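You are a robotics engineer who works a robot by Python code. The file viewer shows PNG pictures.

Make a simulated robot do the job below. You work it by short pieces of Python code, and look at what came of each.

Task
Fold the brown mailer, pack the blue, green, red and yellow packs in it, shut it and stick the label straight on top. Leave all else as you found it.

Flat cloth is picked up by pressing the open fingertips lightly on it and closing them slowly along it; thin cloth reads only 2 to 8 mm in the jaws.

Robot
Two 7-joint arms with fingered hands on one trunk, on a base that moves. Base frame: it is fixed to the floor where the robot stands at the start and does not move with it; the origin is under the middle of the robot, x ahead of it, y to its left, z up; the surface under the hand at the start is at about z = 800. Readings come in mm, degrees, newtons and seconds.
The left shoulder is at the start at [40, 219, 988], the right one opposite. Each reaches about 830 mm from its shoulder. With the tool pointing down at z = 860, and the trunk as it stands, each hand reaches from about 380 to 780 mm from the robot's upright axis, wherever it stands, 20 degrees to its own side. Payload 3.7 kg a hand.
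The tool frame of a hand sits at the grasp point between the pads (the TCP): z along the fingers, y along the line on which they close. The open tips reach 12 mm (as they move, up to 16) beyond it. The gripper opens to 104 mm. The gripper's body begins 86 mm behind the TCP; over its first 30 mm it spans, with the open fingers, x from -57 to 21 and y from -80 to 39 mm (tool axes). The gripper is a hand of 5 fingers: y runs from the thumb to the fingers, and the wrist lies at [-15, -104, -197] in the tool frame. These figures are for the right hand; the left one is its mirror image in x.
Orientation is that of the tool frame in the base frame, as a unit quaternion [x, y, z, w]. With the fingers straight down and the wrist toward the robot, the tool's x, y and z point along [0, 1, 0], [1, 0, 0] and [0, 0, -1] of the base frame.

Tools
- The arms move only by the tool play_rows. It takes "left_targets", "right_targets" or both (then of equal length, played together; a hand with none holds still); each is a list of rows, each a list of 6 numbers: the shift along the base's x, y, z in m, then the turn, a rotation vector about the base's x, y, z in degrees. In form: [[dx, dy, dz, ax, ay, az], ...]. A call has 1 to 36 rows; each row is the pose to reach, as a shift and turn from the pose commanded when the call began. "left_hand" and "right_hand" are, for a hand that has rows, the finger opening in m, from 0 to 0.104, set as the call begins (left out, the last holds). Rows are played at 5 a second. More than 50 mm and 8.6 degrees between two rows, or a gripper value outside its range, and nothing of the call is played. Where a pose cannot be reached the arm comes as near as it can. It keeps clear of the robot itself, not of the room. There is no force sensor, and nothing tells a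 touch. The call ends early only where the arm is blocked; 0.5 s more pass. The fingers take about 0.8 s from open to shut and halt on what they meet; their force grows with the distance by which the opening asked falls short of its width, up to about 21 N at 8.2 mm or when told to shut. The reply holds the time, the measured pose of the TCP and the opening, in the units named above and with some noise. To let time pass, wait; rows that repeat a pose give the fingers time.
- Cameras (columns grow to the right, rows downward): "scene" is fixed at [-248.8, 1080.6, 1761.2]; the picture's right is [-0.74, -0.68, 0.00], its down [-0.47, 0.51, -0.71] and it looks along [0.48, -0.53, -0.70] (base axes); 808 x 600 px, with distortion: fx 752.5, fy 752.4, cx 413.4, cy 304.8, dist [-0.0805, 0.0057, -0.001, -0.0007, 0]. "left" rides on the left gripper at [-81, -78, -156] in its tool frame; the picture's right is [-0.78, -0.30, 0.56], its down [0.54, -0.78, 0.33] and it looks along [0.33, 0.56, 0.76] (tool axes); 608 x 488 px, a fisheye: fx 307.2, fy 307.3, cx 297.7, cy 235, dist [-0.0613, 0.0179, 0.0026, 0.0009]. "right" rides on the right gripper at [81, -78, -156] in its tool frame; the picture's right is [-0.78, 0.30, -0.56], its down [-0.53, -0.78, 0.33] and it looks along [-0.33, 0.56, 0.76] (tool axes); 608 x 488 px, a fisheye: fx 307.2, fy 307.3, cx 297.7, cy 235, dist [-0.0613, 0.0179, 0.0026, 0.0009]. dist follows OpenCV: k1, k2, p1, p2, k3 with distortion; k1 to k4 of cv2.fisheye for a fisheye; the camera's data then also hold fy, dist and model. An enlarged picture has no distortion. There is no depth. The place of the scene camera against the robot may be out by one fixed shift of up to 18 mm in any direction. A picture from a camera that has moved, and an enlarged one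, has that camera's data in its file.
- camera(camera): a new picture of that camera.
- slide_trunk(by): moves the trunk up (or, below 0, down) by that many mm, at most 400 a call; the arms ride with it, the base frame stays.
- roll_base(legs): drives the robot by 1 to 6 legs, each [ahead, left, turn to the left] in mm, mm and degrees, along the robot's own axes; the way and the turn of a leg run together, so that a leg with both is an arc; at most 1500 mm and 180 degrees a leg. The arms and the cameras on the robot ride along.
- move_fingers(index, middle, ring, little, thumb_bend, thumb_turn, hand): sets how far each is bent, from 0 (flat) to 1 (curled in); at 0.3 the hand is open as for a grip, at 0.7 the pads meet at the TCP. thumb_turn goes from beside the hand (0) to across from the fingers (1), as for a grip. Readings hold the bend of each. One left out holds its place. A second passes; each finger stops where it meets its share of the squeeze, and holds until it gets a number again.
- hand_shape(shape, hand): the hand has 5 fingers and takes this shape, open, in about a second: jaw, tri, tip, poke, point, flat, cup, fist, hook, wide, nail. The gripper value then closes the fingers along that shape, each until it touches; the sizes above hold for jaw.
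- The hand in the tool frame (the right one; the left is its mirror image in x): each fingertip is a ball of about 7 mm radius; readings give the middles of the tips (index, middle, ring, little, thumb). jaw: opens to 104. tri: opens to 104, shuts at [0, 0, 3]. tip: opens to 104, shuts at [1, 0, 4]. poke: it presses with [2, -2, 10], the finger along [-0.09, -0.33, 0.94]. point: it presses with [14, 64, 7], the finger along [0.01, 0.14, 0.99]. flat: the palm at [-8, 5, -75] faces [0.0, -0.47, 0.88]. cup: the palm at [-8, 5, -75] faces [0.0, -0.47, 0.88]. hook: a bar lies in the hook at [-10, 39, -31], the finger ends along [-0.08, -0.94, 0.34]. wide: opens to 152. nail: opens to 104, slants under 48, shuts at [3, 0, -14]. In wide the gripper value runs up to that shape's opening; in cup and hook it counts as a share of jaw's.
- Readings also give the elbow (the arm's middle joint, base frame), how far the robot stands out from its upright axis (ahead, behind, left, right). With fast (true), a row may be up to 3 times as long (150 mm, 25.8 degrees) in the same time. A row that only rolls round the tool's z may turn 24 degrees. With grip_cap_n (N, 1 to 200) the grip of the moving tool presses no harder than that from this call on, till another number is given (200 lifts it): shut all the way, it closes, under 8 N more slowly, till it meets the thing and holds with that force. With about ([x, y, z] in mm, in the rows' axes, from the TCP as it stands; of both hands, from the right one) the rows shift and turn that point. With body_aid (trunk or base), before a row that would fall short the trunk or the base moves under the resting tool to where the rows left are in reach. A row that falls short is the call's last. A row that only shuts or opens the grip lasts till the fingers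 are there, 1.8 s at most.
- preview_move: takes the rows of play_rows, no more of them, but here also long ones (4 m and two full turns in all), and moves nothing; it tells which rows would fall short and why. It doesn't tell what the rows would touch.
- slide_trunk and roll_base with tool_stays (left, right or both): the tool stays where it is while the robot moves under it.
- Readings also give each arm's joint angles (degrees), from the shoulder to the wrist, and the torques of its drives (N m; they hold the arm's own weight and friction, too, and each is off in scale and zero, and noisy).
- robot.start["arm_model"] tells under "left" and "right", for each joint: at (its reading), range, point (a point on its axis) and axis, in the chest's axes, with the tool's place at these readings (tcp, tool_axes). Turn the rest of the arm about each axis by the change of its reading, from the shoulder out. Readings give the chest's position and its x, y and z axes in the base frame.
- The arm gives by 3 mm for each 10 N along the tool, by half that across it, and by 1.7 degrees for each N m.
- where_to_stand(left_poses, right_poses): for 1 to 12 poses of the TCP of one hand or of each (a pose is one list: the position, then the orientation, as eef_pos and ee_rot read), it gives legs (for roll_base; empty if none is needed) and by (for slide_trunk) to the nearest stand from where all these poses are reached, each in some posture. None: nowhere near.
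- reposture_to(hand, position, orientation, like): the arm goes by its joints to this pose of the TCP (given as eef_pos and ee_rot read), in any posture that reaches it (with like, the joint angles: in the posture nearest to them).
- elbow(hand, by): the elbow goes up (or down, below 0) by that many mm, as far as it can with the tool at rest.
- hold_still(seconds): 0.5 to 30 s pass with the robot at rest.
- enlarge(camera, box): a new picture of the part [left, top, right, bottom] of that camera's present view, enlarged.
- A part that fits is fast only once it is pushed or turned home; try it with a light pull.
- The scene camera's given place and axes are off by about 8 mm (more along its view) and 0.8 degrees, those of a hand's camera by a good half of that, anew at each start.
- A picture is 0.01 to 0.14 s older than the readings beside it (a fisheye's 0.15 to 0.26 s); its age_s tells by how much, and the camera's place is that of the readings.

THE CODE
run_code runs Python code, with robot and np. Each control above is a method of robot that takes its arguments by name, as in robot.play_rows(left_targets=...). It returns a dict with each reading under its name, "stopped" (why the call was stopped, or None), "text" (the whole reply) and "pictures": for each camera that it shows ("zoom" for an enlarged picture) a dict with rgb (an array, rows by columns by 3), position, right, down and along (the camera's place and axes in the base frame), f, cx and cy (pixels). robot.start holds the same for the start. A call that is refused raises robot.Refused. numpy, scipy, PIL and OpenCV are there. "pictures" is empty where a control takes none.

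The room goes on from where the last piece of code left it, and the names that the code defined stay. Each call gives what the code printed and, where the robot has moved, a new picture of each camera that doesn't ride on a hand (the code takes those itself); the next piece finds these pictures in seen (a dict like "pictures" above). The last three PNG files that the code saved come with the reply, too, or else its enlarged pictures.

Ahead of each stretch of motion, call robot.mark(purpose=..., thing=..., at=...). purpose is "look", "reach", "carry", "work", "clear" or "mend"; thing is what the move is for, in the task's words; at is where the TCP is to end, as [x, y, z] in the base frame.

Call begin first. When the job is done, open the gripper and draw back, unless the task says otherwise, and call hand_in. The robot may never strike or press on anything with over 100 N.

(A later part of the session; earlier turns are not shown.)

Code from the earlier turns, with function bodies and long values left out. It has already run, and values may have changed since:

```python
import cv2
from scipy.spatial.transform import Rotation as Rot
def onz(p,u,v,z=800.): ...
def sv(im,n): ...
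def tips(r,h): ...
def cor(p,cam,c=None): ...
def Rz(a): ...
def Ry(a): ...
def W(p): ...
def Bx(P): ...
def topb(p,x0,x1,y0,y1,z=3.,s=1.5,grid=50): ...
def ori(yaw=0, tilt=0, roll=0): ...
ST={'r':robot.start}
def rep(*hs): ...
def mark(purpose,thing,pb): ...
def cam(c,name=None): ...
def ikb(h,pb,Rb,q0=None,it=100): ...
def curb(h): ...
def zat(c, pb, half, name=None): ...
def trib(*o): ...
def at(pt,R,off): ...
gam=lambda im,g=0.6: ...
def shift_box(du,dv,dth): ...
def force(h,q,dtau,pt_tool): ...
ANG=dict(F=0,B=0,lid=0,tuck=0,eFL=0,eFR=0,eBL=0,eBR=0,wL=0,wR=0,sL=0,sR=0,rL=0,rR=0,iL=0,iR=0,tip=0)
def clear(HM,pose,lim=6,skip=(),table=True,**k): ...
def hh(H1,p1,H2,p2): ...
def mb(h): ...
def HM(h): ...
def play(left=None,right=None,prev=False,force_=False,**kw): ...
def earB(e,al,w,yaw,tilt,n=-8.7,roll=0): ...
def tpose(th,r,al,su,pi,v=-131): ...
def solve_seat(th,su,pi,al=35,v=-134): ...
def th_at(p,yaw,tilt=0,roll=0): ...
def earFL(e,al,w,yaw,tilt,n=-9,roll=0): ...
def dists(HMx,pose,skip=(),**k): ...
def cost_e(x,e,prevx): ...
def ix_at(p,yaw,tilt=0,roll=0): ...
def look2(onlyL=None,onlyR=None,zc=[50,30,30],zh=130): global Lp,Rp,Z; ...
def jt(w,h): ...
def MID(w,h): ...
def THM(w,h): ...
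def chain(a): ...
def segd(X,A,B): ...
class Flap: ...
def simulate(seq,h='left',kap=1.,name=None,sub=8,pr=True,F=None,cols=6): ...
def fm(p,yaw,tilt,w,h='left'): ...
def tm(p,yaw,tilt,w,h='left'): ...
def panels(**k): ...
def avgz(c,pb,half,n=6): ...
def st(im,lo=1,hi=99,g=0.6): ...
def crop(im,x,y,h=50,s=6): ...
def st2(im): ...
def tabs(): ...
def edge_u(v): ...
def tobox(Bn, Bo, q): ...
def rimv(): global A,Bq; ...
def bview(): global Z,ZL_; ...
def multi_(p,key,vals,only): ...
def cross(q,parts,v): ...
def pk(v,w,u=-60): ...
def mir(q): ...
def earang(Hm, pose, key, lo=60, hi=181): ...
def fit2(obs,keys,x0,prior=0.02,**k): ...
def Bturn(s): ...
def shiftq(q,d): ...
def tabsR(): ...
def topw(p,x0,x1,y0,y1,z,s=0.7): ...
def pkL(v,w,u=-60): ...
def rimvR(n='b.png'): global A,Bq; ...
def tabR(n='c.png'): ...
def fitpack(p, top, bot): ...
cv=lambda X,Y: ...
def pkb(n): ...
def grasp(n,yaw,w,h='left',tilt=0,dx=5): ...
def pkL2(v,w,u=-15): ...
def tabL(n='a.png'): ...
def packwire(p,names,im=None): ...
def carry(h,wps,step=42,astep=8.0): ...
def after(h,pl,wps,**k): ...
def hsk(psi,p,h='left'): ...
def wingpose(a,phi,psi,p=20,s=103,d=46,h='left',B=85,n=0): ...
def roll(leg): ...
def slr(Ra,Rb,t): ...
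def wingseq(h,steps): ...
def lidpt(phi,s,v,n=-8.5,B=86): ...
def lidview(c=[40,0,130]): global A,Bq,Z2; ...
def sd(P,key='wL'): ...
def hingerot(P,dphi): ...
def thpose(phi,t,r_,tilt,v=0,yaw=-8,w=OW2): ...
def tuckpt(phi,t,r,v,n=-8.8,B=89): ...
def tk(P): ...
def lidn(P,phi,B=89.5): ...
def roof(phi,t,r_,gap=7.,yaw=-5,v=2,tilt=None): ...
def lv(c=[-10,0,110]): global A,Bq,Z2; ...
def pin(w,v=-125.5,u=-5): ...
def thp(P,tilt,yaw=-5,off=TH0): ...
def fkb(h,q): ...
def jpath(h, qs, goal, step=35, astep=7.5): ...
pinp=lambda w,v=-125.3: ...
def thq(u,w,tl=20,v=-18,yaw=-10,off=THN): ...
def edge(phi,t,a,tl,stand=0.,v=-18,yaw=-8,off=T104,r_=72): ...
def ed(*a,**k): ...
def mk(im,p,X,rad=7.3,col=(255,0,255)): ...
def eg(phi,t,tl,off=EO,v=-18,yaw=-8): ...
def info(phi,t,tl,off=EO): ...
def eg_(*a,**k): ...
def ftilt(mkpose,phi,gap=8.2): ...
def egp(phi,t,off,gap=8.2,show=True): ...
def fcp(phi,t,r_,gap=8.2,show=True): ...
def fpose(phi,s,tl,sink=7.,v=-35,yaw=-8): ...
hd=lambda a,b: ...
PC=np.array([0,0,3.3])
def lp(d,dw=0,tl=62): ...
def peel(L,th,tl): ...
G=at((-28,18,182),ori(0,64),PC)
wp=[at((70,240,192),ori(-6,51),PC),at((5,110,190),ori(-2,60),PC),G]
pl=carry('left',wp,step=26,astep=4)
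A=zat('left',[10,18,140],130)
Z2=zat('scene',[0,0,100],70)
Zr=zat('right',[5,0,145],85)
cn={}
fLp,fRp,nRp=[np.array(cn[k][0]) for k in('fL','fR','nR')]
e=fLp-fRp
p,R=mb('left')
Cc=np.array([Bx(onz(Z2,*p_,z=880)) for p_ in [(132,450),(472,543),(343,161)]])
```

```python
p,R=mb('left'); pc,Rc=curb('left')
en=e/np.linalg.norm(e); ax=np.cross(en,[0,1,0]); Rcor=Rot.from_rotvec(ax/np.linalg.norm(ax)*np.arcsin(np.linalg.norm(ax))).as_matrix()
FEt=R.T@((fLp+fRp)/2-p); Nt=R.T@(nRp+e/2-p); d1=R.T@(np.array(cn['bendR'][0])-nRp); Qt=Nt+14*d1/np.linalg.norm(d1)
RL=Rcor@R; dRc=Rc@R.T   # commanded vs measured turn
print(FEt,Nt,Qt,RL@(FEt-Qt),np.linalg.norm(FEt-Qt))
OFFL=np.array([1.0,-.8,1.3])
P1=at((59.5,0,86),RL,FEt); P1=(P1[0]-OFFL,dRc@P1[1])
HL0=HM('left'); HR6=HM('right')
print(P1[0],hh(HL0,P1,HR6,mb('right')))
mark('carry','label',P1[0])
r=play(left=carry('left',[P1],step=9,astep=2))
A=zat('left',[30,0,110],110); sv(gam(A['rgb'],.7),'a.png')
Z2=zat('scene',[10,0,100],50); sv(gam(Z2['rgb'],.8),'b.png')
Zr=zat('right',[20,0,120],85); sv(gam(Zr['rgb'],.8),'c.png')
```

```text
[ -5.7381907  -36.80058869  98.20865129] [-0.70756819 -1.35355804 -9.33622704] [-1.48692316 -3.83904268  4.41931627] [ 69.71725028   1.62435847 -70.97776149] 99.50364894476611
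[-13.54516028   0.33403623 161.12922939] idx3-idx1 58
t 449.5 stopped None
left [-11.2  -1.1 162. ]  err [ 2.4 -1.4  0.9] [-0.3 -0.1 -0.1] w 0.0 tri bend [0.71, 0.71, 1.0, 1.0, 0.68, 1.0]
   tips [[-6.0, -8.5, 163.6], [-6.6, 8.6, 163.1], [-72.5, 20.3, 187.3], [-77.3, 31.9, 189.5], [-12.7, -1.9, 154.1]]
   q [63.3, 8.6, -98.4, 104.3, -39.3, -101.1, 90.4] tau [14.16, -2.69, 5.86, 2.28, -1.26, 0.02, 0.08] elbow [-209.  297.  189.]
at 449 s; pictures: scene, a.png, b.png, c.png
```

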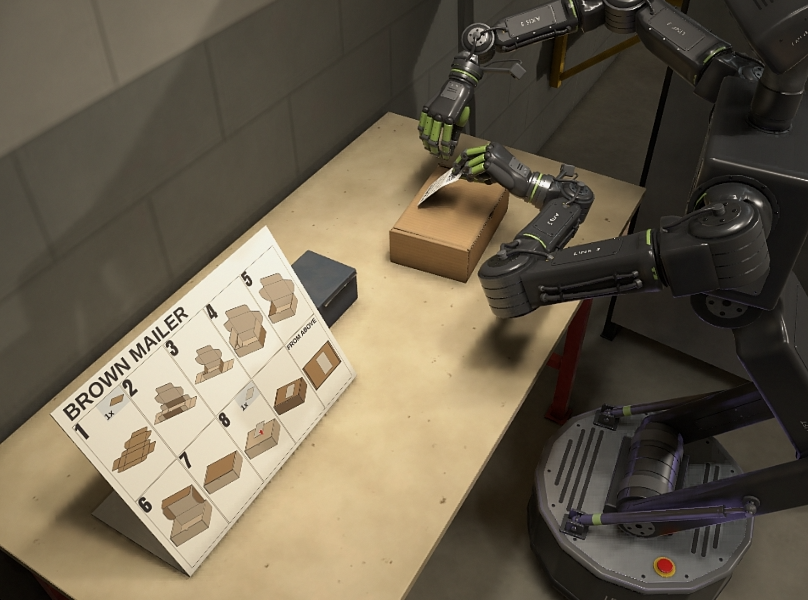

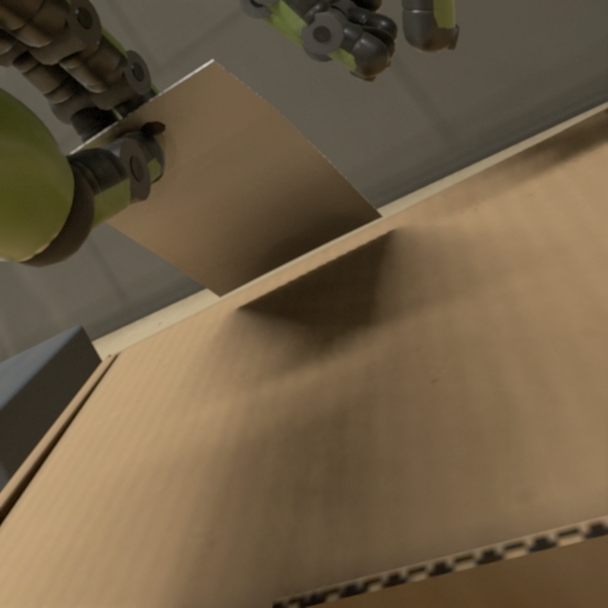

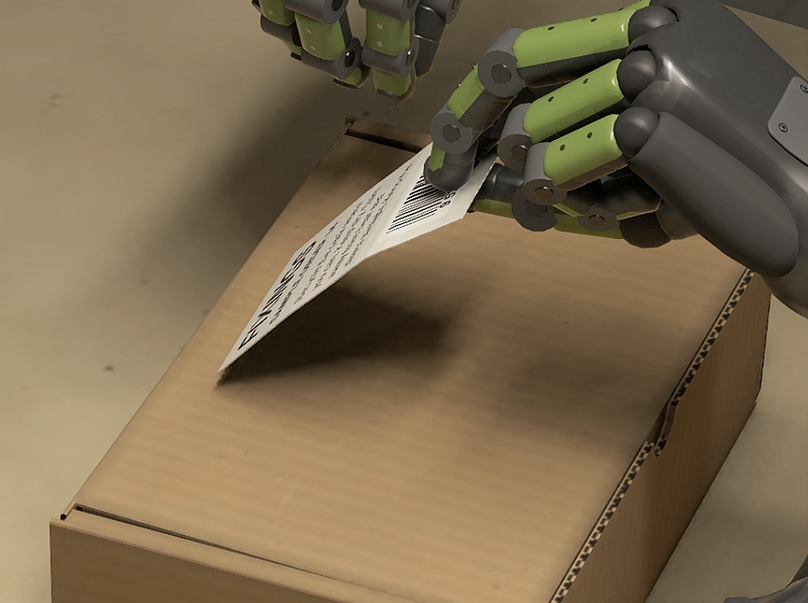

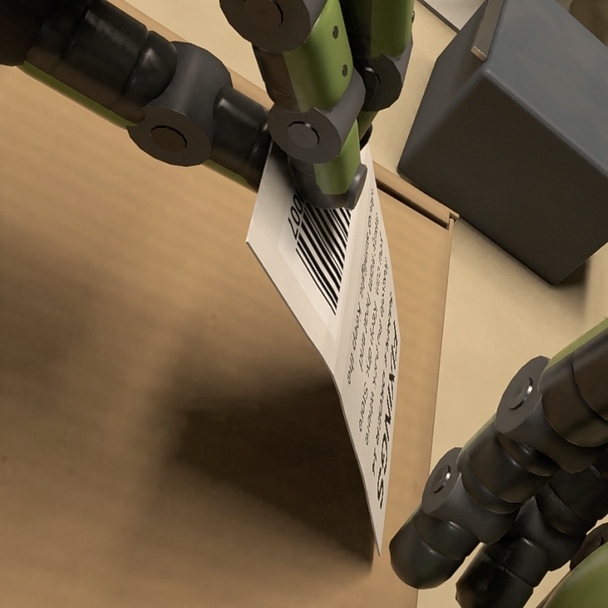

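```python
fL2=trib((A,221,296),(Z2,218,373),(Zr,400,361)); fR2=trib((A,383,217),(Zr,379,555)); nR2=trib((A,212,60),(Zr,247,241))
print(fL2,fR2,nR2); e2=fL2[0]-fR2[0]; print(np.degrees(np.arctan2(-e2[0],e2[1])),np.degrees(np.arcsin(e2[2]/75)),(fL2[0]+fR2[0])/2,fR2[0]-nR2[0])
print('scene only',Bx(onz(Z2,218,373,z=885)).round(1),Bx(onz(Z2,300,252,z=885)).round(1))
p,R=mb('left'); pc,Rc=curb('left'); Q=p+R@Qt; print('Q',Q)
```

```text
(array([60.6, 39.5, 85.2]), [2.3, 0.5, 2.3]) (array([ 62.5, -33.4,  84.7]), [0.6, 0.6]) (array([-17.8, -37.9, 165. ]), [0.8, 0.8])
1.4929676498298743 0.3819746928983493 [61.55  3.05 84.95] [ 80.3   4.5 -80.3]
scene only [60.7 38.5 85. ] [ 62.  -35.9  85. ]
Q [ -8.8049028   -2.23890829 156.56177995]
at 449 s; pictures: none, as the robot has not moved
```

```python
RL2=Rz(-1.1)@R; dRc=Rc@R.T; OFFL=np.array([1.8,-1.0,1.1])
def lay(q,dt=0):
    Rr=Ry(-dt)@RL2; return (np.array([q[0],0.2,q[1]])-Rr@Qt-OFFL,dRc@Rr)
wp=[lay((-10.2,153)),lay((-11,149.5))]+[lay((60-rad*np.cos(np.radians(a)),79.5+rad*np.sin(np.radians(a))),dt) for a,rad,dt in [(40,100,0),(34,100.2,0.5),(28,100,1),(22,99.5,1.5),(17.5,99,2),(15,98.5,2)]]
print([(w_[0]+OFFL+w_[1]@Qt).round(1).tolist() for w_ in wp[::2]],ikb('left',*wp[-1]),wp[-1][0]+wp[-1][1]@[15,-104,-197])
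ANG.update(B=90,lid=90.5,tuck=90)
print(clear(HL0,(wp[-1][0]+OFFL,wp[-1][1]),lim=10))
def rp(u,v,w,yaw=80,tl=3): return at((u,v,w),ori(yaw,tl),[-3,0,3.5])
prr=[curb('right')]*3+carry('right',[rp(43,-30,128),rp(42,0,108)],step=17)
print(len(wp),len(prr),hh(HL0,wp[-1],HR6,prr[-1]))
mark('carry','label',wp[-1][0])
r=play(left=wp,right=prr)
A=zat('left',[10,0,90],110); sv(gam(A['rgb'],.7),'a.png')
Z2=zat('scene',[5,0,90],50); sv(gam(Z2['rgb'],.8),'b.png')
Zr=zat('right',[5,0,90],110); sv(gam(Zr['rgb'],.8),'c.png')
```

```text
[[-10.2, 0.2, 153.0], [-16.6, 0.2, 143.8], [-28.3, 0.2, 126.4], [-34.4, 0.2, 109.3]] (array([ 21.,   6., -66., 101., -76., -68.,  78.]), np.float64(0.0), np.float64(0.0), 29, array([-370.,  281.,   43.])) [-262.05641      12.20204319   94.86218486]
['F-th2 9', 'lid-th2 7', 'lid-th3 9', 'tuck-th2 10']
8 9 mid3-idx3 55
t 451.8 stopped None
left [-37.7   1.8 110.6]  err [ 1.8 -0.6  1.4] [-0.2  0.1 -0.1] w 0.0 tri bend [0.71, 0.71, 1.0, 1.0, 0.68, 1.0]
   tips [[-32.4, -6.4, 111.4], [-32.9, 11.4, 111.8], [-99.3, 24.4, 134.0], [-104.0, 36.1, 136.0], [-39.0, 1.0, 102.6]]
   q [51.9, 9.7, -98.8, 101.3, -52.4, -98.3, 91.6] tau [13.57, -2.82, 5.39, 3.68, -1.19, -0.09, 0.04] elbow [-248.  302.  140.]
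right [ 39.6   0.  110.4]  err [ 0.6 -0.3 -1.1] [0.4 0.1 0.4] w 5.0 jaw bend [0.68, 0.68, 0.68, 0.68, 0.69, 1.0]
   tips [[34.9, 10.5, 106.9], [52.6, 7.5, 106.8], [69.2, 5.3, 109.8], [83.2, 2.8, 123.4], [38.0, -10.8, 106.9]]
   q [106.0, 21.1, -127.8, 68.8, -22.5, 43.0, 113.1] tau [18.66, 0.29, 4.43, -2.57, 0.51, -0.33, 0.03] elbow [-196. -268.  408.]
at 452 s; pictures: scene, a.png, b.png, c.png
```

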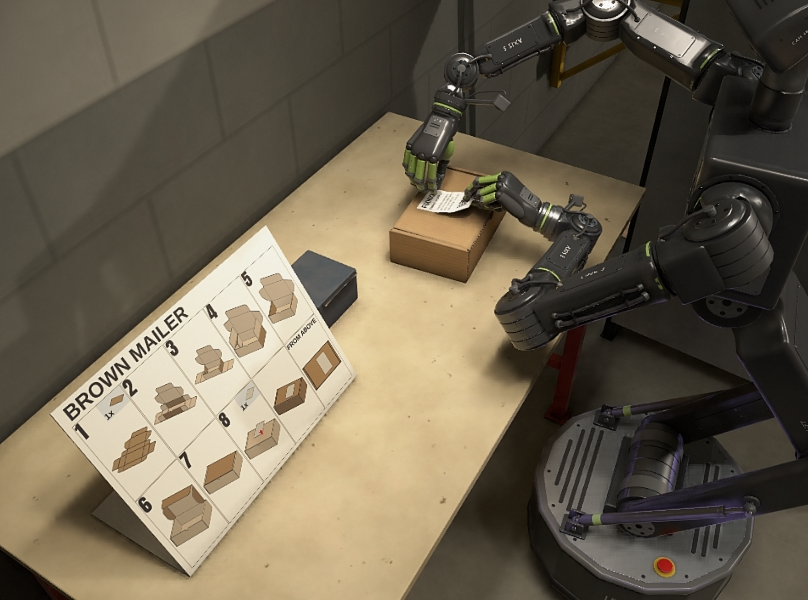

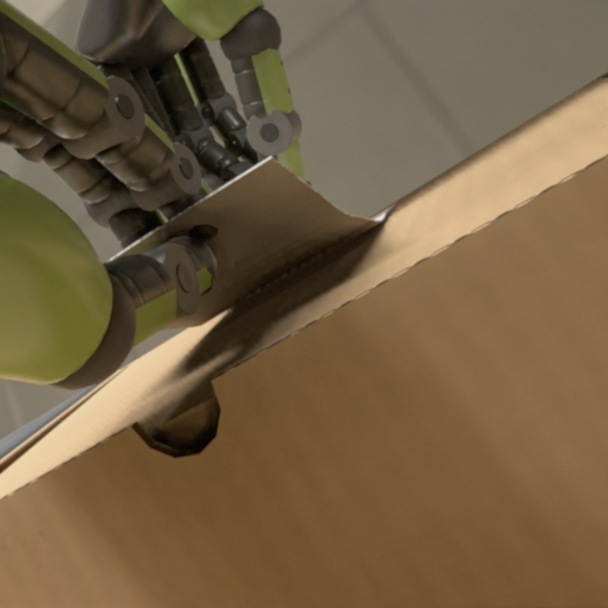

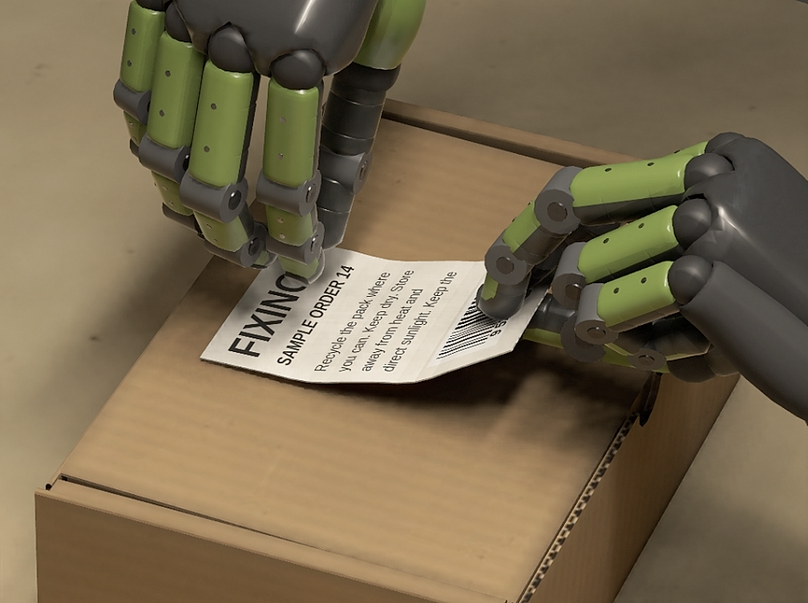

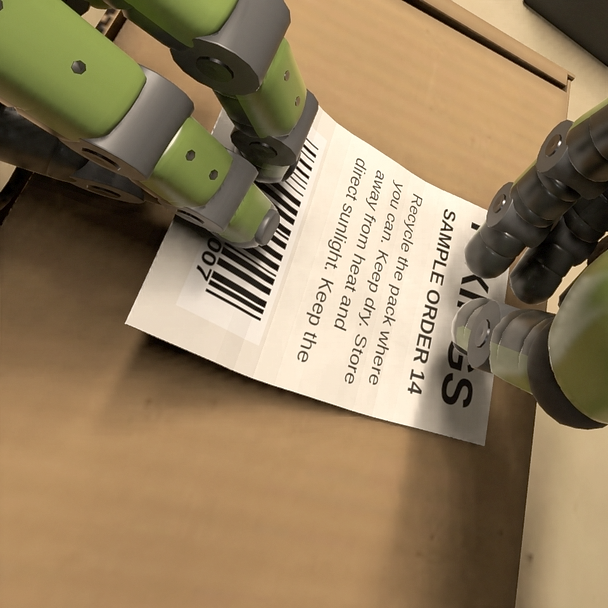

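```python
for z_ in (879.5,880.5):
    a1=Bx(onz(Z2,200,358,z=z_)); a2=Bx(onz(Z2,305,382,z=z_)); b1=Bx(onz(Zr,485,445,z=z_)); b2=Bx(onz(Zr,360,412,z=z_))
    print(z_,'left side',a1.round(1),a2.round(1),round(hd(a2,a1),1),'right side',b1.round(1),b2.round(1),round(hd(b2,b1),1))
print('far edge by scene',[Bx(onz(Z2,*p_,z=880)).round(1) for p_ in [(200,358),(262,272)]])
print('nR',trib((A,271,157),(Zr,126,323)))
Zw=zat('scene',[0,0,70],72)
sv(topb(Zw,-100,100,-140,140,z=80,s=3.),'a.png')
```

```text
879.5 left side [61.3 39.7 79.5] [24.5 38.2 79.5] 2.5 right side [ 62.9 -34.3  79.5] [ 20.7 -34.6  79.5] 0.3
880.5 left side [60.7 41.  80.5] [24.  39.4 80.5] 2.5 right side [ 62.3 -34.5  80.5] [ 20.3 -34.8  80.5] 0.3
far edge by scene [array([61. , 40.4, 80. ]), array([ 60.8, -12.4,  80. ])]
nR (array([-45.2, -36.3, 112.5]), [0.4, 0.4])
at 452 s; pictures: a.png
```

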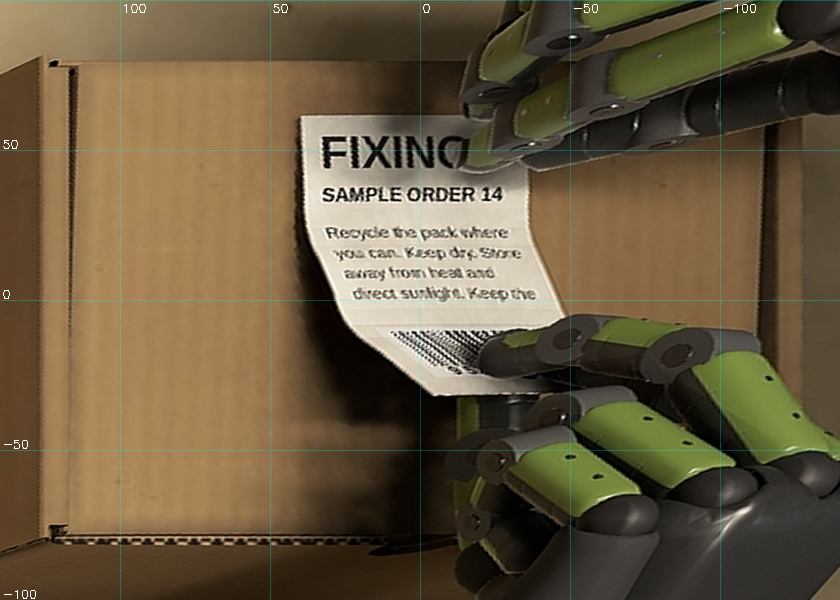

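```python
tr0=np.array(ST['r']['right_joint torques'])
mark('work','label (press it on)',rp(42,2,80)[0])
r=play(right=[rp(42,1,97),rp(42,2,89),rp(42,2,84),rp(42,2,80.5)])
print(force('right',r['right_joint angles'],np.array(r['right_joint torques'])-tr0,[0,0,4]))
pc,Rc=curb('left')
mark('clear','label',pc+[-45,0,12])
r=play(left=[(pc+[-1,0,1.5],Rc),(pc+[-5,0,3],Rc),(pc+[-14,0,4],Rc),(pc+[-28,0,7],Rc),(pc+[-45,0,12],Rc)],lh=14)
A=zat('left',[0,0,90],110); sv(gam(A['rgb'],.7),'a.png')
Z2=zat('scene',[5,0,90],50); sv(gam(Z2['rgb'],.8),'b.png')
Zr=zat('right',[5,0,80],110); sv(gam(Zr['rgb'],.8),'c.png')
```

```text
t 453.0 stopped None
right [40.   1.1 93.1]  err [ 1.  -1.3  9.1] [0.5 0.1 0. ] w 6.1 jaw bend [0.68, 0.68, 0.68, 0.68, 0.68, 1.0]
   tips [[35.3, 11.6, 89.6], [53.0, 8.4, 89.5], [69.6, 6.1, 92.5], [83.6, 3.6, 106.1], [37.8, -8.1, 89.6]]
   q [103.4, 20.3, -127.7, 67.3, -22.7, 42.1, 112.2] tau [9.89, -1.64, 0.07, -1.48, -0.29, -0.4, -0.19] elbow [-194. -262.  394.]
(array([  2.3,   3.5, -16.1]), array([-0.82, -0.09, -0.19, -0.73,  0.17,  0.07, -0.04]))
t 454.6 stopped None
left [-83.6   1.9 121.8]  err [ 0.9 -0.5  0.6] [-0.2  0.2  0.1] w 17.6 tri bend [0.65, 0.65, 0.95, 0.96, 0.62, 1.0]
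   tips [[-74.3, -6.2, 131.9], [-74.5, 10.2, 133.3], [-137.3, 25.0, 138.8], [-144.9, 34.9, 141.7], [-89.0, 2.9, 104.1]]
   q [42.5, 10.2, -93.4, 108.7, -61.6, -97.5, 81.7] tau [11.53, -3.14, 4.6, 3.89, -1.22, 0.2, 0.08] elbow [-282.  306.  101.]
at 455 s; pictures: scene, a.png, b.png, c.png
```

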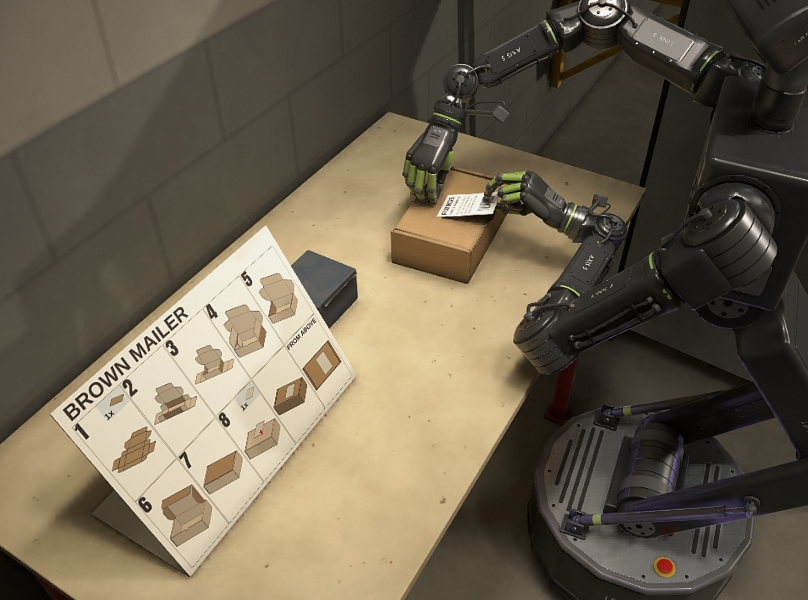

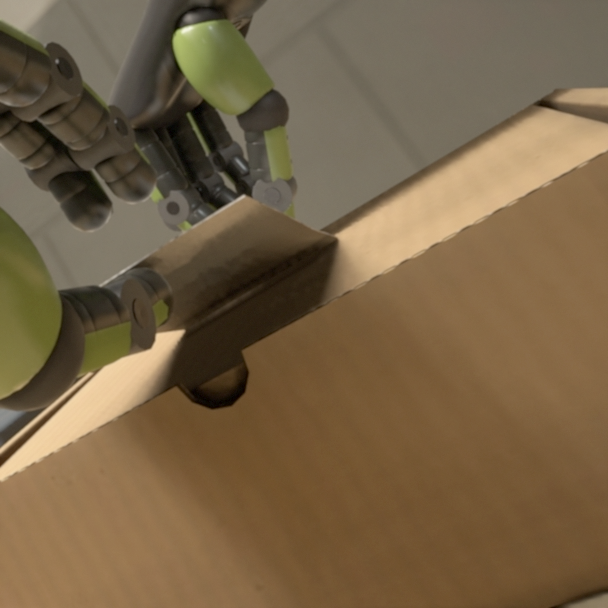

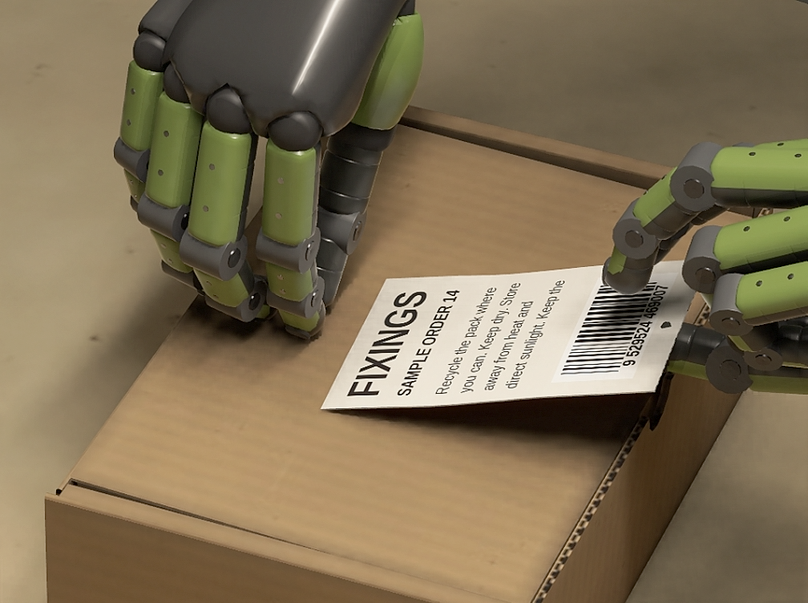

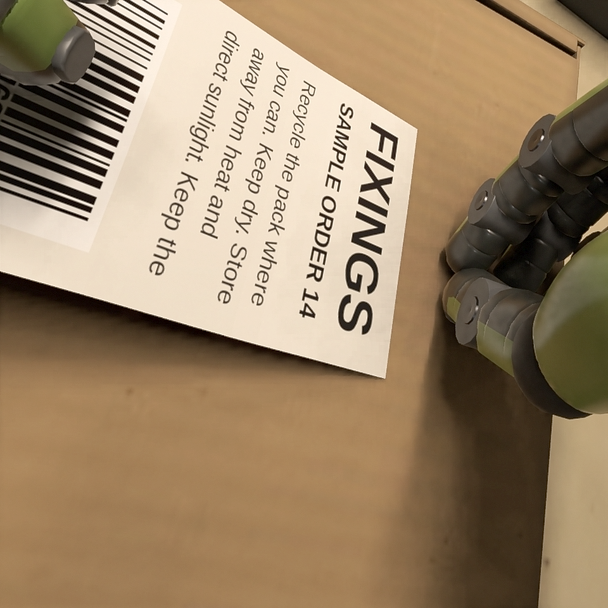

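```python
tp=Bx(tips(ST['r'],'left'))
At=zat('left',tp[4]+[5,0,5],40); Zt=zat('scene',tp[4]+[10,0,5],17); Zq=zat('right',tp[4]+[10,0,5],55)
sv(np.hstack([mk(gam(At['rgb'],.5).copy(),At,tp[4]),mk(gam(Zq['rgb'],.7).copy(),Zq,tp[4])]),'a.png'); sv(mk(gam(Zt['rgb'],.7).copy(),Zt,tp[4]),'b.png')
print('fL',trib((Z2,321,409),(Zr,417,129)),'fR',trib((Z2,386,279),(Zr,385,378),(A,338,238)),'nR',trib((A,244,195),(Z2,684,261)))
print(ST['r']['left_fingertips']); rep('right'); print(force('right',ST['r']['right_joint angles'],np.array(ST['r']['right_joint torques'])-tr0,[0,0,4]))
Zw=zat('scene',[0,0,70],72); sv(topb(Zw,-110,100,-140,140,z=80,s=2.8),'c.png')
```

```text
fL (array([14.1, 50.2, 80. ]), [0.0, 0.0]) fR (array([ 21.1, -25.3,  79. ]), [0.7, 0.2, 0.8]) nR (array([-79.6, -32.4, 111.2]), [0.3, 0.3])
[[-7.9, 13.2, 4.0], [8.5, 14.0, 4.0], [25.2, -7.1, -54.9], [35.5, -7.8, -62.7], [0.4, -18.4, 2.4]]
t 454.6 stopped None
right [38.2  4.2 89.9]  err [-0.8  1.9  5.9] [0.5 0.1 0. ] w 5.1 jaw bend [0.7, 0.7, 0.67, 0.68, 0.73, 1.0]
   tips [[33.5, 14.0, 86.1], [51.0, 10.7, 87.6], [68.1, 10.1, 89.2], [81.8, 6.7, 102.9], [35.2, 0.2, 88.2]]
   q [103.4, 20.3, -127.7, 67.6, -22.7, 41.6, 112.2] tau [12.78, -0.43, 0.44, -1.65, -0.61, -0.32, -0.11] elbow [-193. -262.  391.]
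(array([  1.8,   0.4, -12.4]), array([ 0.25, -0.32,  0.  , -0.04, -0.06,  0.01,  0.04]))
at 455 s; pictures: a.png, b.png, c.png
```

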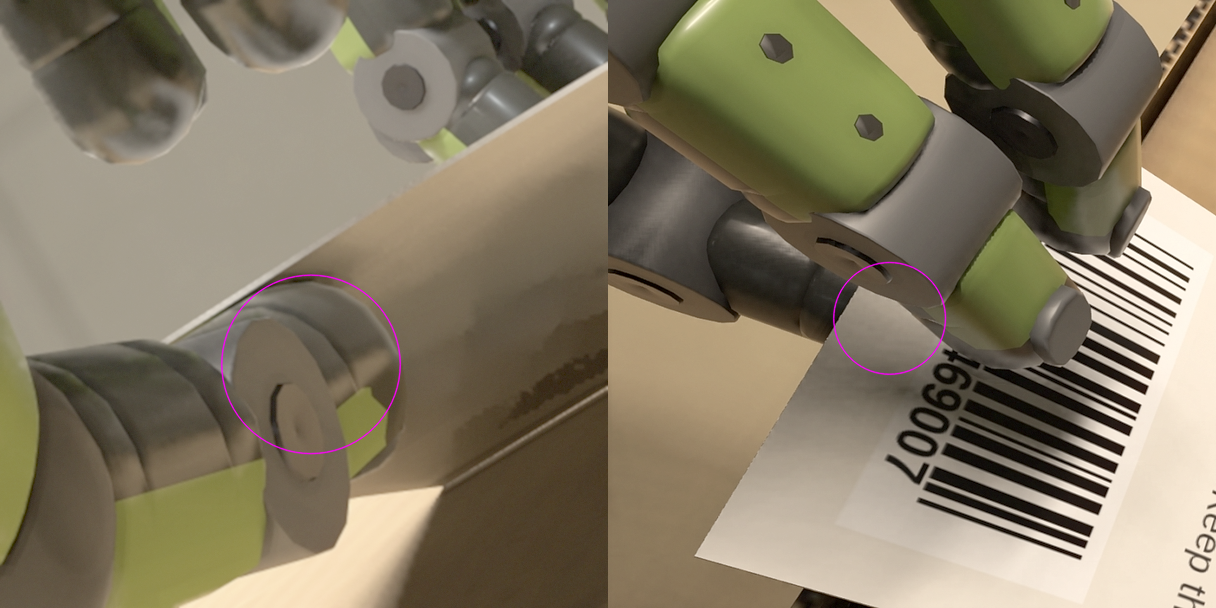

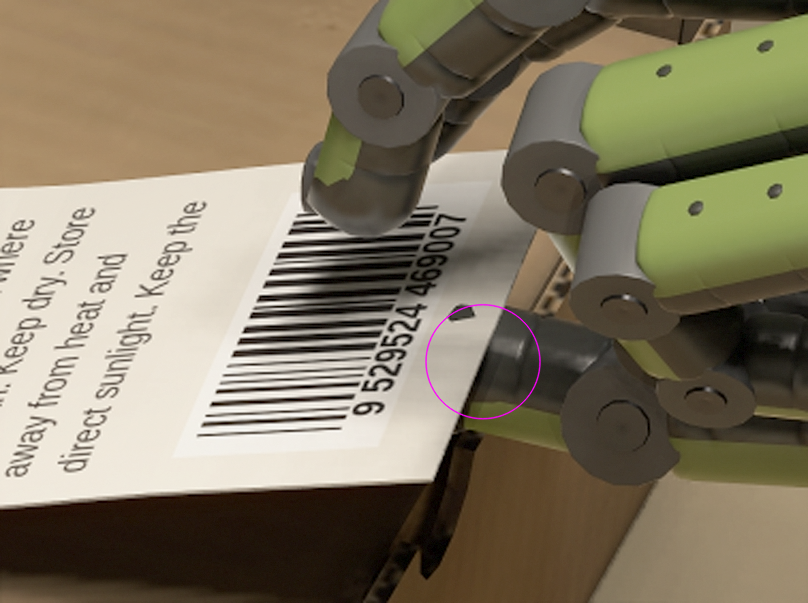

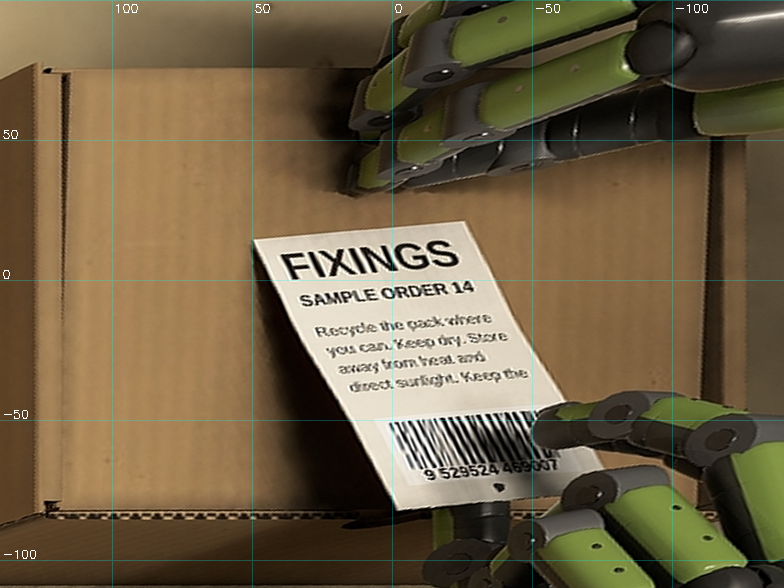

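```python
pc,Rc=curb('left')
mark('mend','label (grip it anew)',pc+[2,0,-1])
prr=carry('right',[rp(43,0,100),rp(46,-35,125)],step=14)
r=play(left=[(pc+[1,0,-.5],Rc),(pc+[2,0,-1],Rc)],right=prr,lh=0)
print(r['left_fingertips'])
A=zat('left',[-30,0,95],110); sv(gam(A['rgb'],.7),'a.png')
Z2=zat('scene',[-5,0,80],66); sv(gam(Z2['rgb'],.8),'b.png')
Zr=zat('right',[-35,0,95],110); sv(gam(Zr['rgb'],.8),'c.png')
```

```text
t 456.3 stopped None
left [-80.3   2.9 121.5]  err [2.2 0.5 1.3] [-0.2  0.1 -0.1] w 3.0 tri bend [0.71, 0.72, 1.0, 1.0, 0.66, 1.0]
   tips [[-76.1, -4.9, 122.8], [-76.9, 11.7, 121.9], [-140.8, 24.6, 141.4], [-146.4, 35.9, 143.6], [-83.4, 3.3, 112.1]]
   q [42.5, 10.3, -93.4, 108.6, -61.7, -97.3, 81.9] tau [11.17, -3.21, 4.75, 4.14, -1.19, 0.12, 0.06] elbow [-282.  306.  101.]
right [ 44.3 -35.8 129.6]  err [ 1.3 -1.2  1.1] [0.2 0.2 0.3] w 5.1 jaw bend [0.67, 0.68, 0.67, 0.67, 0.68, 1.0]
   tips [[39.8, -24.8, 126.2], [57.1, -26.9, 125.9], [74.2, -29.8, 128.8], [89.0, -30.8, 142.5], [42.2, -46.4, 125.8]]
   q [107.8, 25.0, -127.7, 68.4, -22.9, 47.4, 111.7] tau [17.53, -1.11, 4.21, -2.85, 0.58, -0.18, -0.05] elbow [-201. -288.  414.]
[[-7.9, 3.1, 3.0], [8.7, 1.5, 3.2], [23.9, -7.2, -62.5], [35.4, -7.7, -68.1], [0.1, -9.9, 1.0]]
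at 456 s; pictures: scene, a.png, b.png, c.png
```

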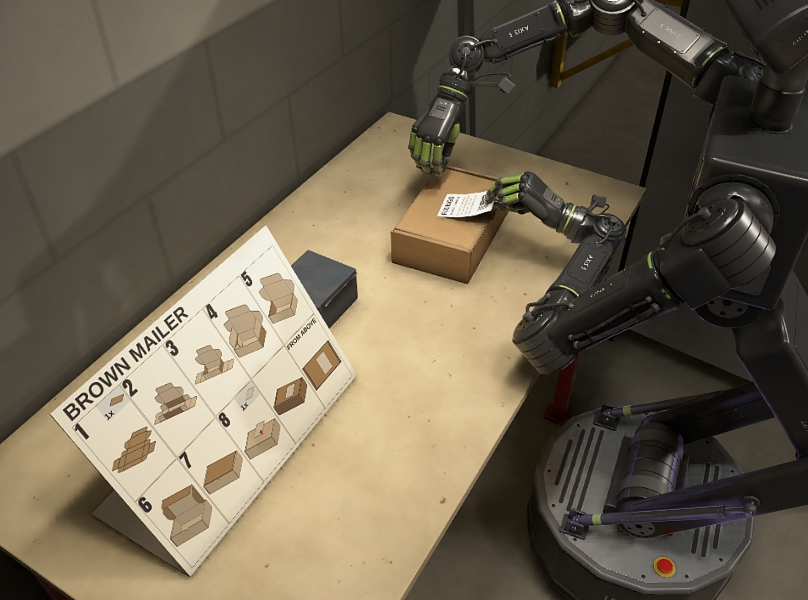

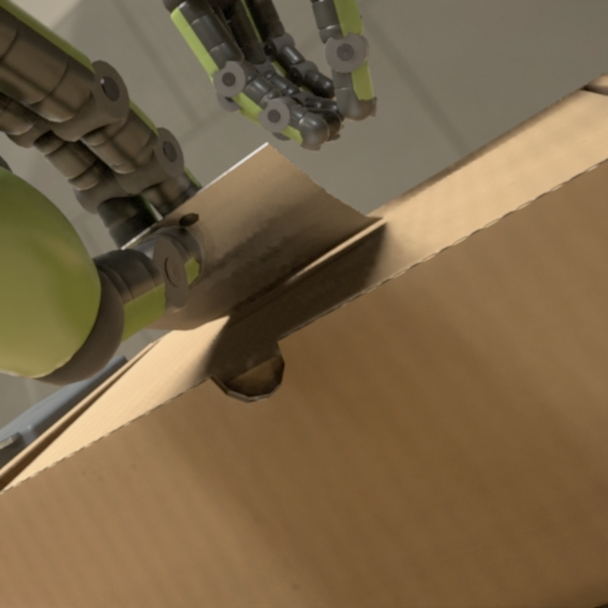

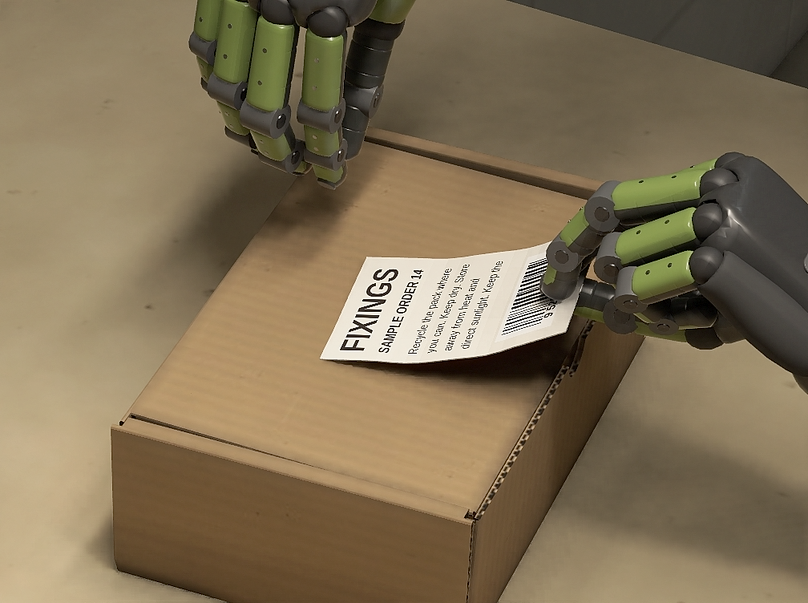

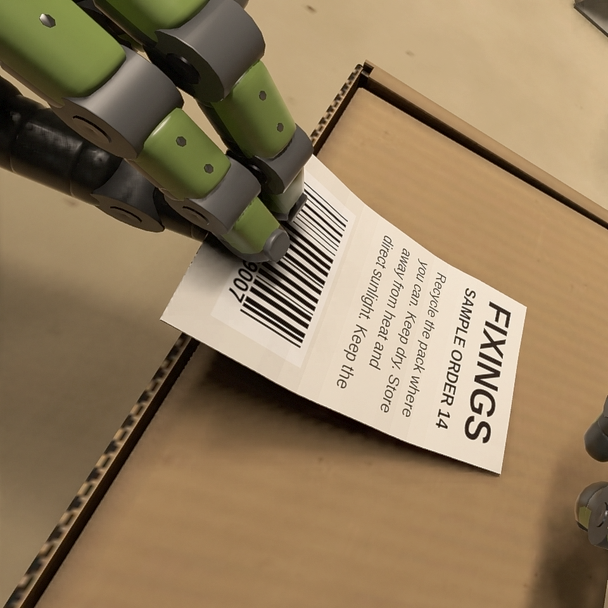

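```python
fL3=trib((Z2,320,359),(Zr,526,306)); fR3=trib((Z2,367,257),(Zr,501,474)); nR3=trib((A,267,143),(Zr,161,319))
print(fL3,fR3,nR3); e3=fL3[0]-fR3[0]; print('far yaw',np.degrees(np.arctan2(-e3[0],e3[1])),'side',hd(nR3[0],fR3[0]),np.linalg.norm(fR3[0]-nR3[0]))
Zw=avgz('scene',[0,0,70],72,n=3); Zw['rgb']=Zw['rgb'].astype(np.uint8); sv(topb(Zw,-110,100,-140,140,z=80.5,s=3.5,grid=0),'c.png')
Cc=np.array([Bx(onz(Z2,*p_,z=880.5)) for p_ in [(111,426),(475,522)]]); print(Cc.round(1),hd(Cc[1],Cc[0]))
print('F top edge',[Bx(onz(Z2,*p_,z=880.5)).round(1) for p_ in [(476,519),(560,372),(588,323)]], 'right rim inner',[Bx(onz(Z2,*p_,z=880.5)).round(1) for p_ in [(380,129),(600,183)]])
print([Bx(onz(Zr,*p_,z=880.5)).round(1) for p_ in [(361,62),(0,600),(185,335)]])
```

```text
(array([15.5, 46.8, 78.2]), [0.1, 0.1]) (array([ 23.5, -29.3,  79.3]), [0.1, 0.1]) (array([-82.8, -37.4, 121.6]), [0.3, 0.3])
far yaw 6.00116742145846 side 4.35748537684575 114.69346101674671
[[ 77.5 127.3  80.5]
 [-84.4 125.8  80.5]] 0.5421638097442796
F top edge [array([-84.1, 123.9,  80.5]), array([-83.3,  17.5,  80.5]), array([-83.1, -20.4,  80.5])] right rim inner [array([  54.7, -125.2,   80.5]), array([ -53.7, -123.9,   80.5])]
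[array([-84.7, 123. ,  80.5]), array([-86.4, -98.4,  80.5]), array([-84.3, -22. ,  80.5])]
at 456 s; pictures: c.png
```

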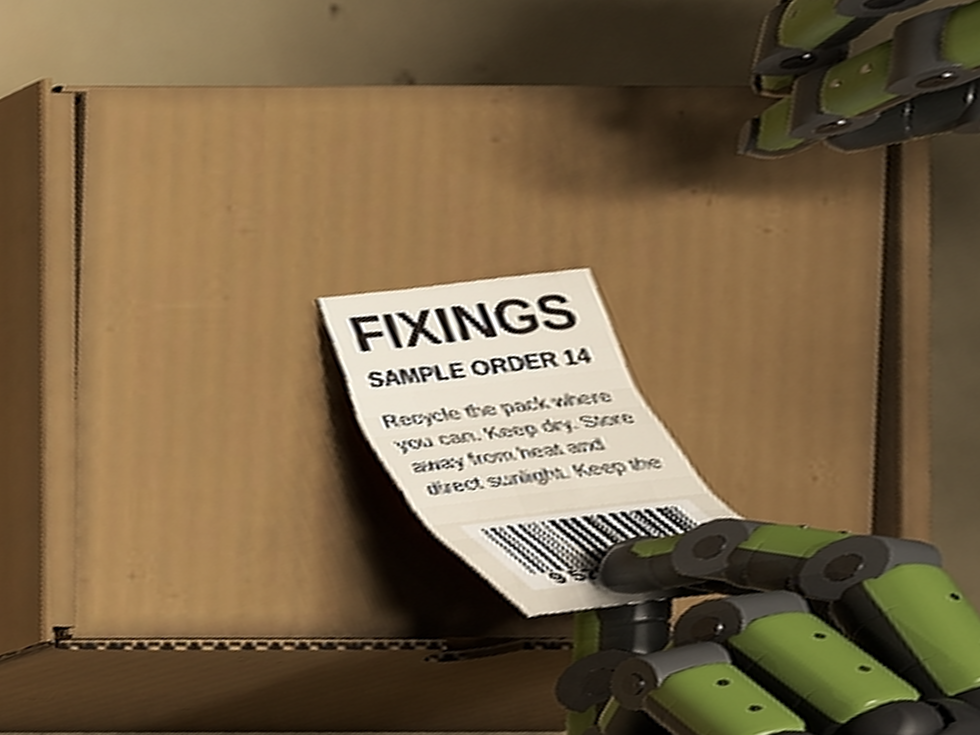

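```python
FEb=W((fL3[0]+fR3[0])/2)
shift_box(-3.7,0.3,0.3)
FE=Bx(FEb); pc,Rc=curb('left'); yw=5.7-0.3
def mvl(k,lift=0,dz=-9.5):
    Rr=Rz(-yw*k); tgt=FE+(np.array([58,0,FE[2]])-FE)*k
    return (tgt+Rr@(pc-FE)+[0,0,lift+dz*k*k],Rr@Rc)
wp=[mvl(.15,3),mvl(.35,5),mvl(.55,5),mvl(.75,3),mvl(.9,1),mvl(1)]
print(FE,wp[-1][0],clear(HL0,(wp[-1][0]+OFFL,wp[-1][1]),lim=10))
prr=[curb('right')]*2+carry('right',[rp(42,0,108)],step=12)
mark('carry','label',wp[-1][0])
r=play(left=wp,right=prr)
Z2=zat('scene',[5,0,90],50); sv(gam(Z2['rgb'],.8),'b.png')
Zr=zat('right',[5,0,90],110); sv(gam(Zr['rgb'],.8),'c.png')
Zw=zat('scene',[0,0,70],72); sv(topb(Zw,-100,100,-140,140,z=80,s=3.),'a.png')
```

```text
{'c': array([500.89568113, 115.84639995, 800.        ]), 'th': np.float64(19.466004848515848)}
[23.24392587  8.32840981 78.75      ] [-44.08988424   3.81899239 110.7471855 ] ['F-th2 10', 'lid-th2 9']
t 458.2 stopped None
left [-42.6   4.8 111.6]  err [1.5 1.  0.9] [-0.1  0.3 -0.1] w 2.6 tri bend [0.71, 0.72, 1.0, 1.0, 0.66, 1.0]
   tips [[-39.2, -3.4, 112.9], [-38.4, 13.2, 112.0], [-101.0, 33.6, 135.8], [-105.9, 46.0, 137.3], [-45.7, 5.6, 102.2]]
   q [45.0, 14.6, -91.9, 106.0, -58.6, -87.6, 88.4] tau [11.79, -2.46, 5.19, 4.52, -1.24, -0.07, 0.0] elbow [-269.  330.  114.]
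right [ 40.   -0.9 112.2]  err [ 1.  -1.3  0.7] [ 0.   0.2 -0.2] w 5.1 jaw bend [0.67, 0.68, 0.67, 0.67, 0.68, 1.0]
   tips [[35.5, 10.1, 108.7], [52.8, 7.9, 108.5], [69.9, 4.8, 111.4], [84.7, 3.8, 125.1], [37.8, -11.5, 108.4]]
   q [106.7, 21.4, -128.0, 70.4, -23.3, 42.3, 114.4] tau [18.21, 0.34, 4.05, -2.52, 0.45, -0.34, 0.01] elbow [-196. -270.  409.]
at 458 s; pictures: scene, b.png, c.png, a.png
```

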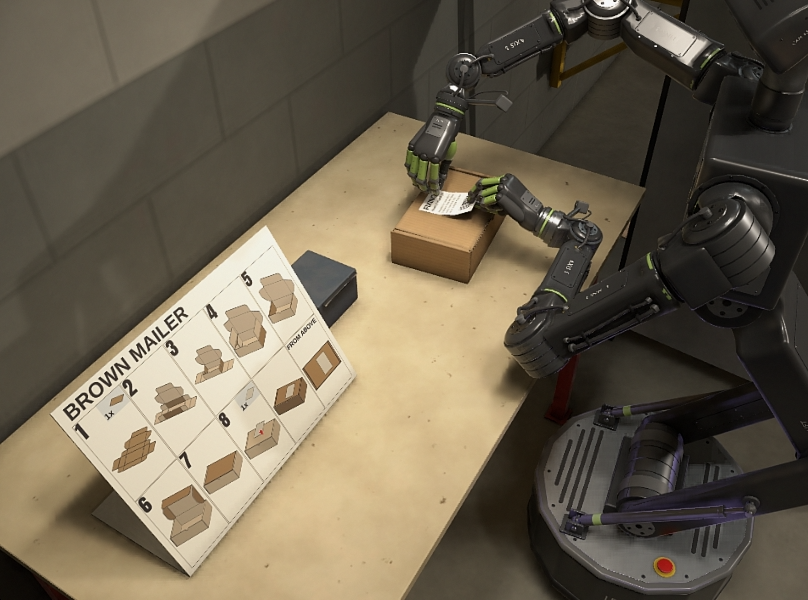

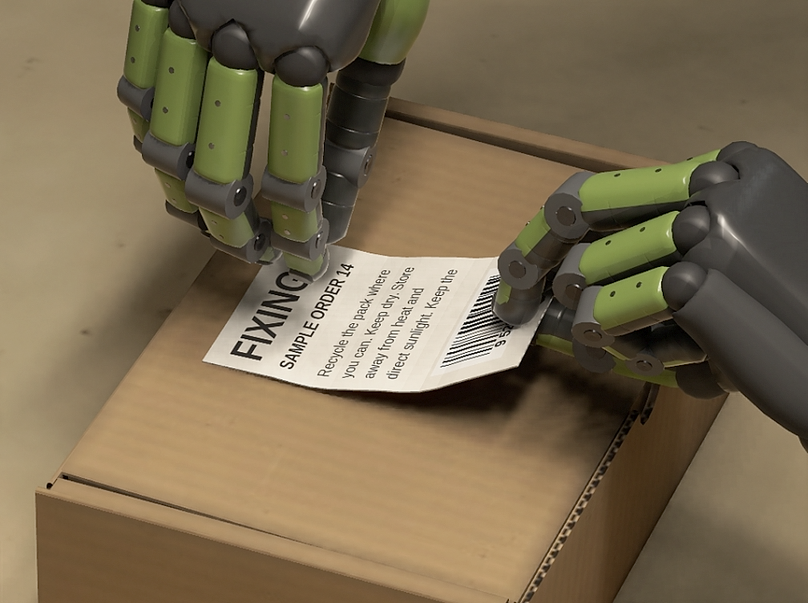

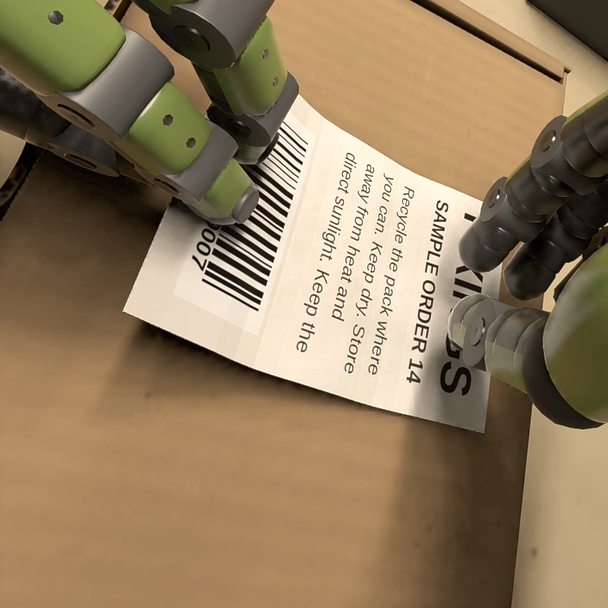

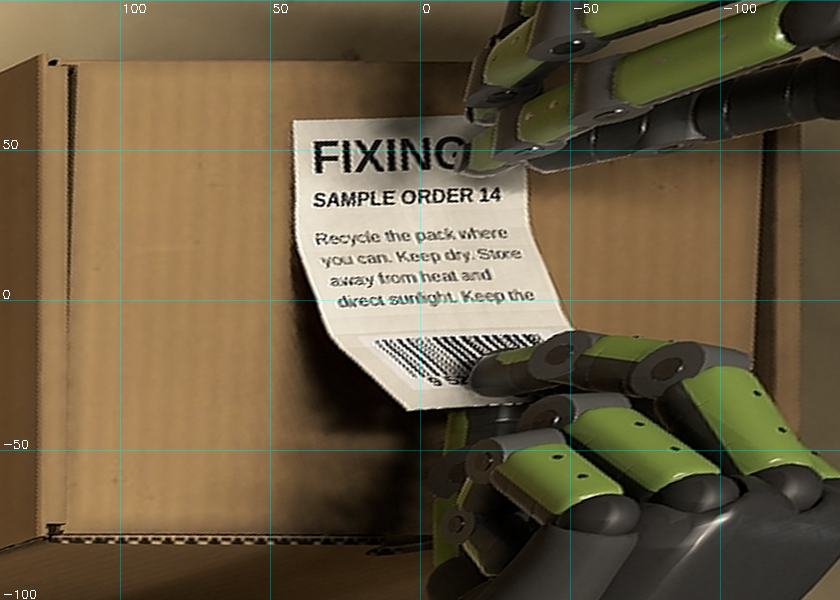

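```python
def edgefit(im,p0,p1,half=6,n=40):
    # sub-pixel line fit of the strongest edge near the segment p0-p1
    g=cv2.GaussianBlur(im.astype(np.float32).mean(-1),(0,0),1.0); p0=np.array(p0,float); p1=np.array(p1,float)
    d=(p1-p0)/np.linalg.norm(p1-p0); nn=np.array([-d[1],d[0]]); s=np.arange(-half,half+.01,.25); out=[]
    from scipy.ndimage import map_coordinates
    for t in np.linspace(0,1,n):
        X=p0+(p1-p0)*t+s[:,None]*nn; v=map_coordinates(g,X[:,::-1].T,order=1); gr=np.abs(np.gradient(v)); out.append(X[gr.argmax()])
    out=np.array(out); L=cv2.fitLine(out.astype(np.float32),cv2.DIST_HUBER,0.5,0.01,0.01).ravel(); dd=L[:2]*np.sign(L[:2]@d); c=L[2:]
    return c+dd*((p0-c)@dd),c+dd*((p1-c)@dd)
def edgeb(p,p0,p1,z=880,**k):
    a,b=edgefit(p['rgb'],p0,p1,**k); a=Bx(onz(p,*a,z=z)); b=Bx(onz(p,*b,z=z)); return a[:2].round(1),b[:2].round(1),round(hd(a,b),1)
print('label far',edgeb(Z2,(256,275),(206,356)),edgeb(Zr,(484,428),(490,378)))
print('label sides',edgeb(Z2,(300,386),(208,364)),edgeb(Zr,(365,404),(478,430)))
print('box back',edgeb(Z2,(205,264),(60,468),z=881),'left wall top',edgeb(Z2,(440,592),(45,492),z=881,half=4))
print('box back (right cam)',edgeb(Zr,(512,590),(528,440),z=881))
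```

```text
label far (array([61.4, -8.6]), array([59.8, 39.7]), np.float64(91.9)) (array([ 61.8, -31.3]), array([ 61.3, -16. ]), np.float64(91.7))
label sides (array([25.2, 41.8]), array([57.5, 42.4]), np.float64(1.1)) (array([ 21.4, -33.4]), array([ 59.5, -32.8]), np.float64(1.0))
box back (array([79.1, -6.4]), array([ 79.1, 114.2]), np.float64(90.0)) left wall top (array([-54.9, 126.9]), array([ 77.9, 128.8]), np.float64(0.8))
box back (right cam) (array([ 77.9, -72.2]), array([ 78.1, -31.5]), np.float64(89.7))
at 458 s; pictures: none, as the robot has not moved
```

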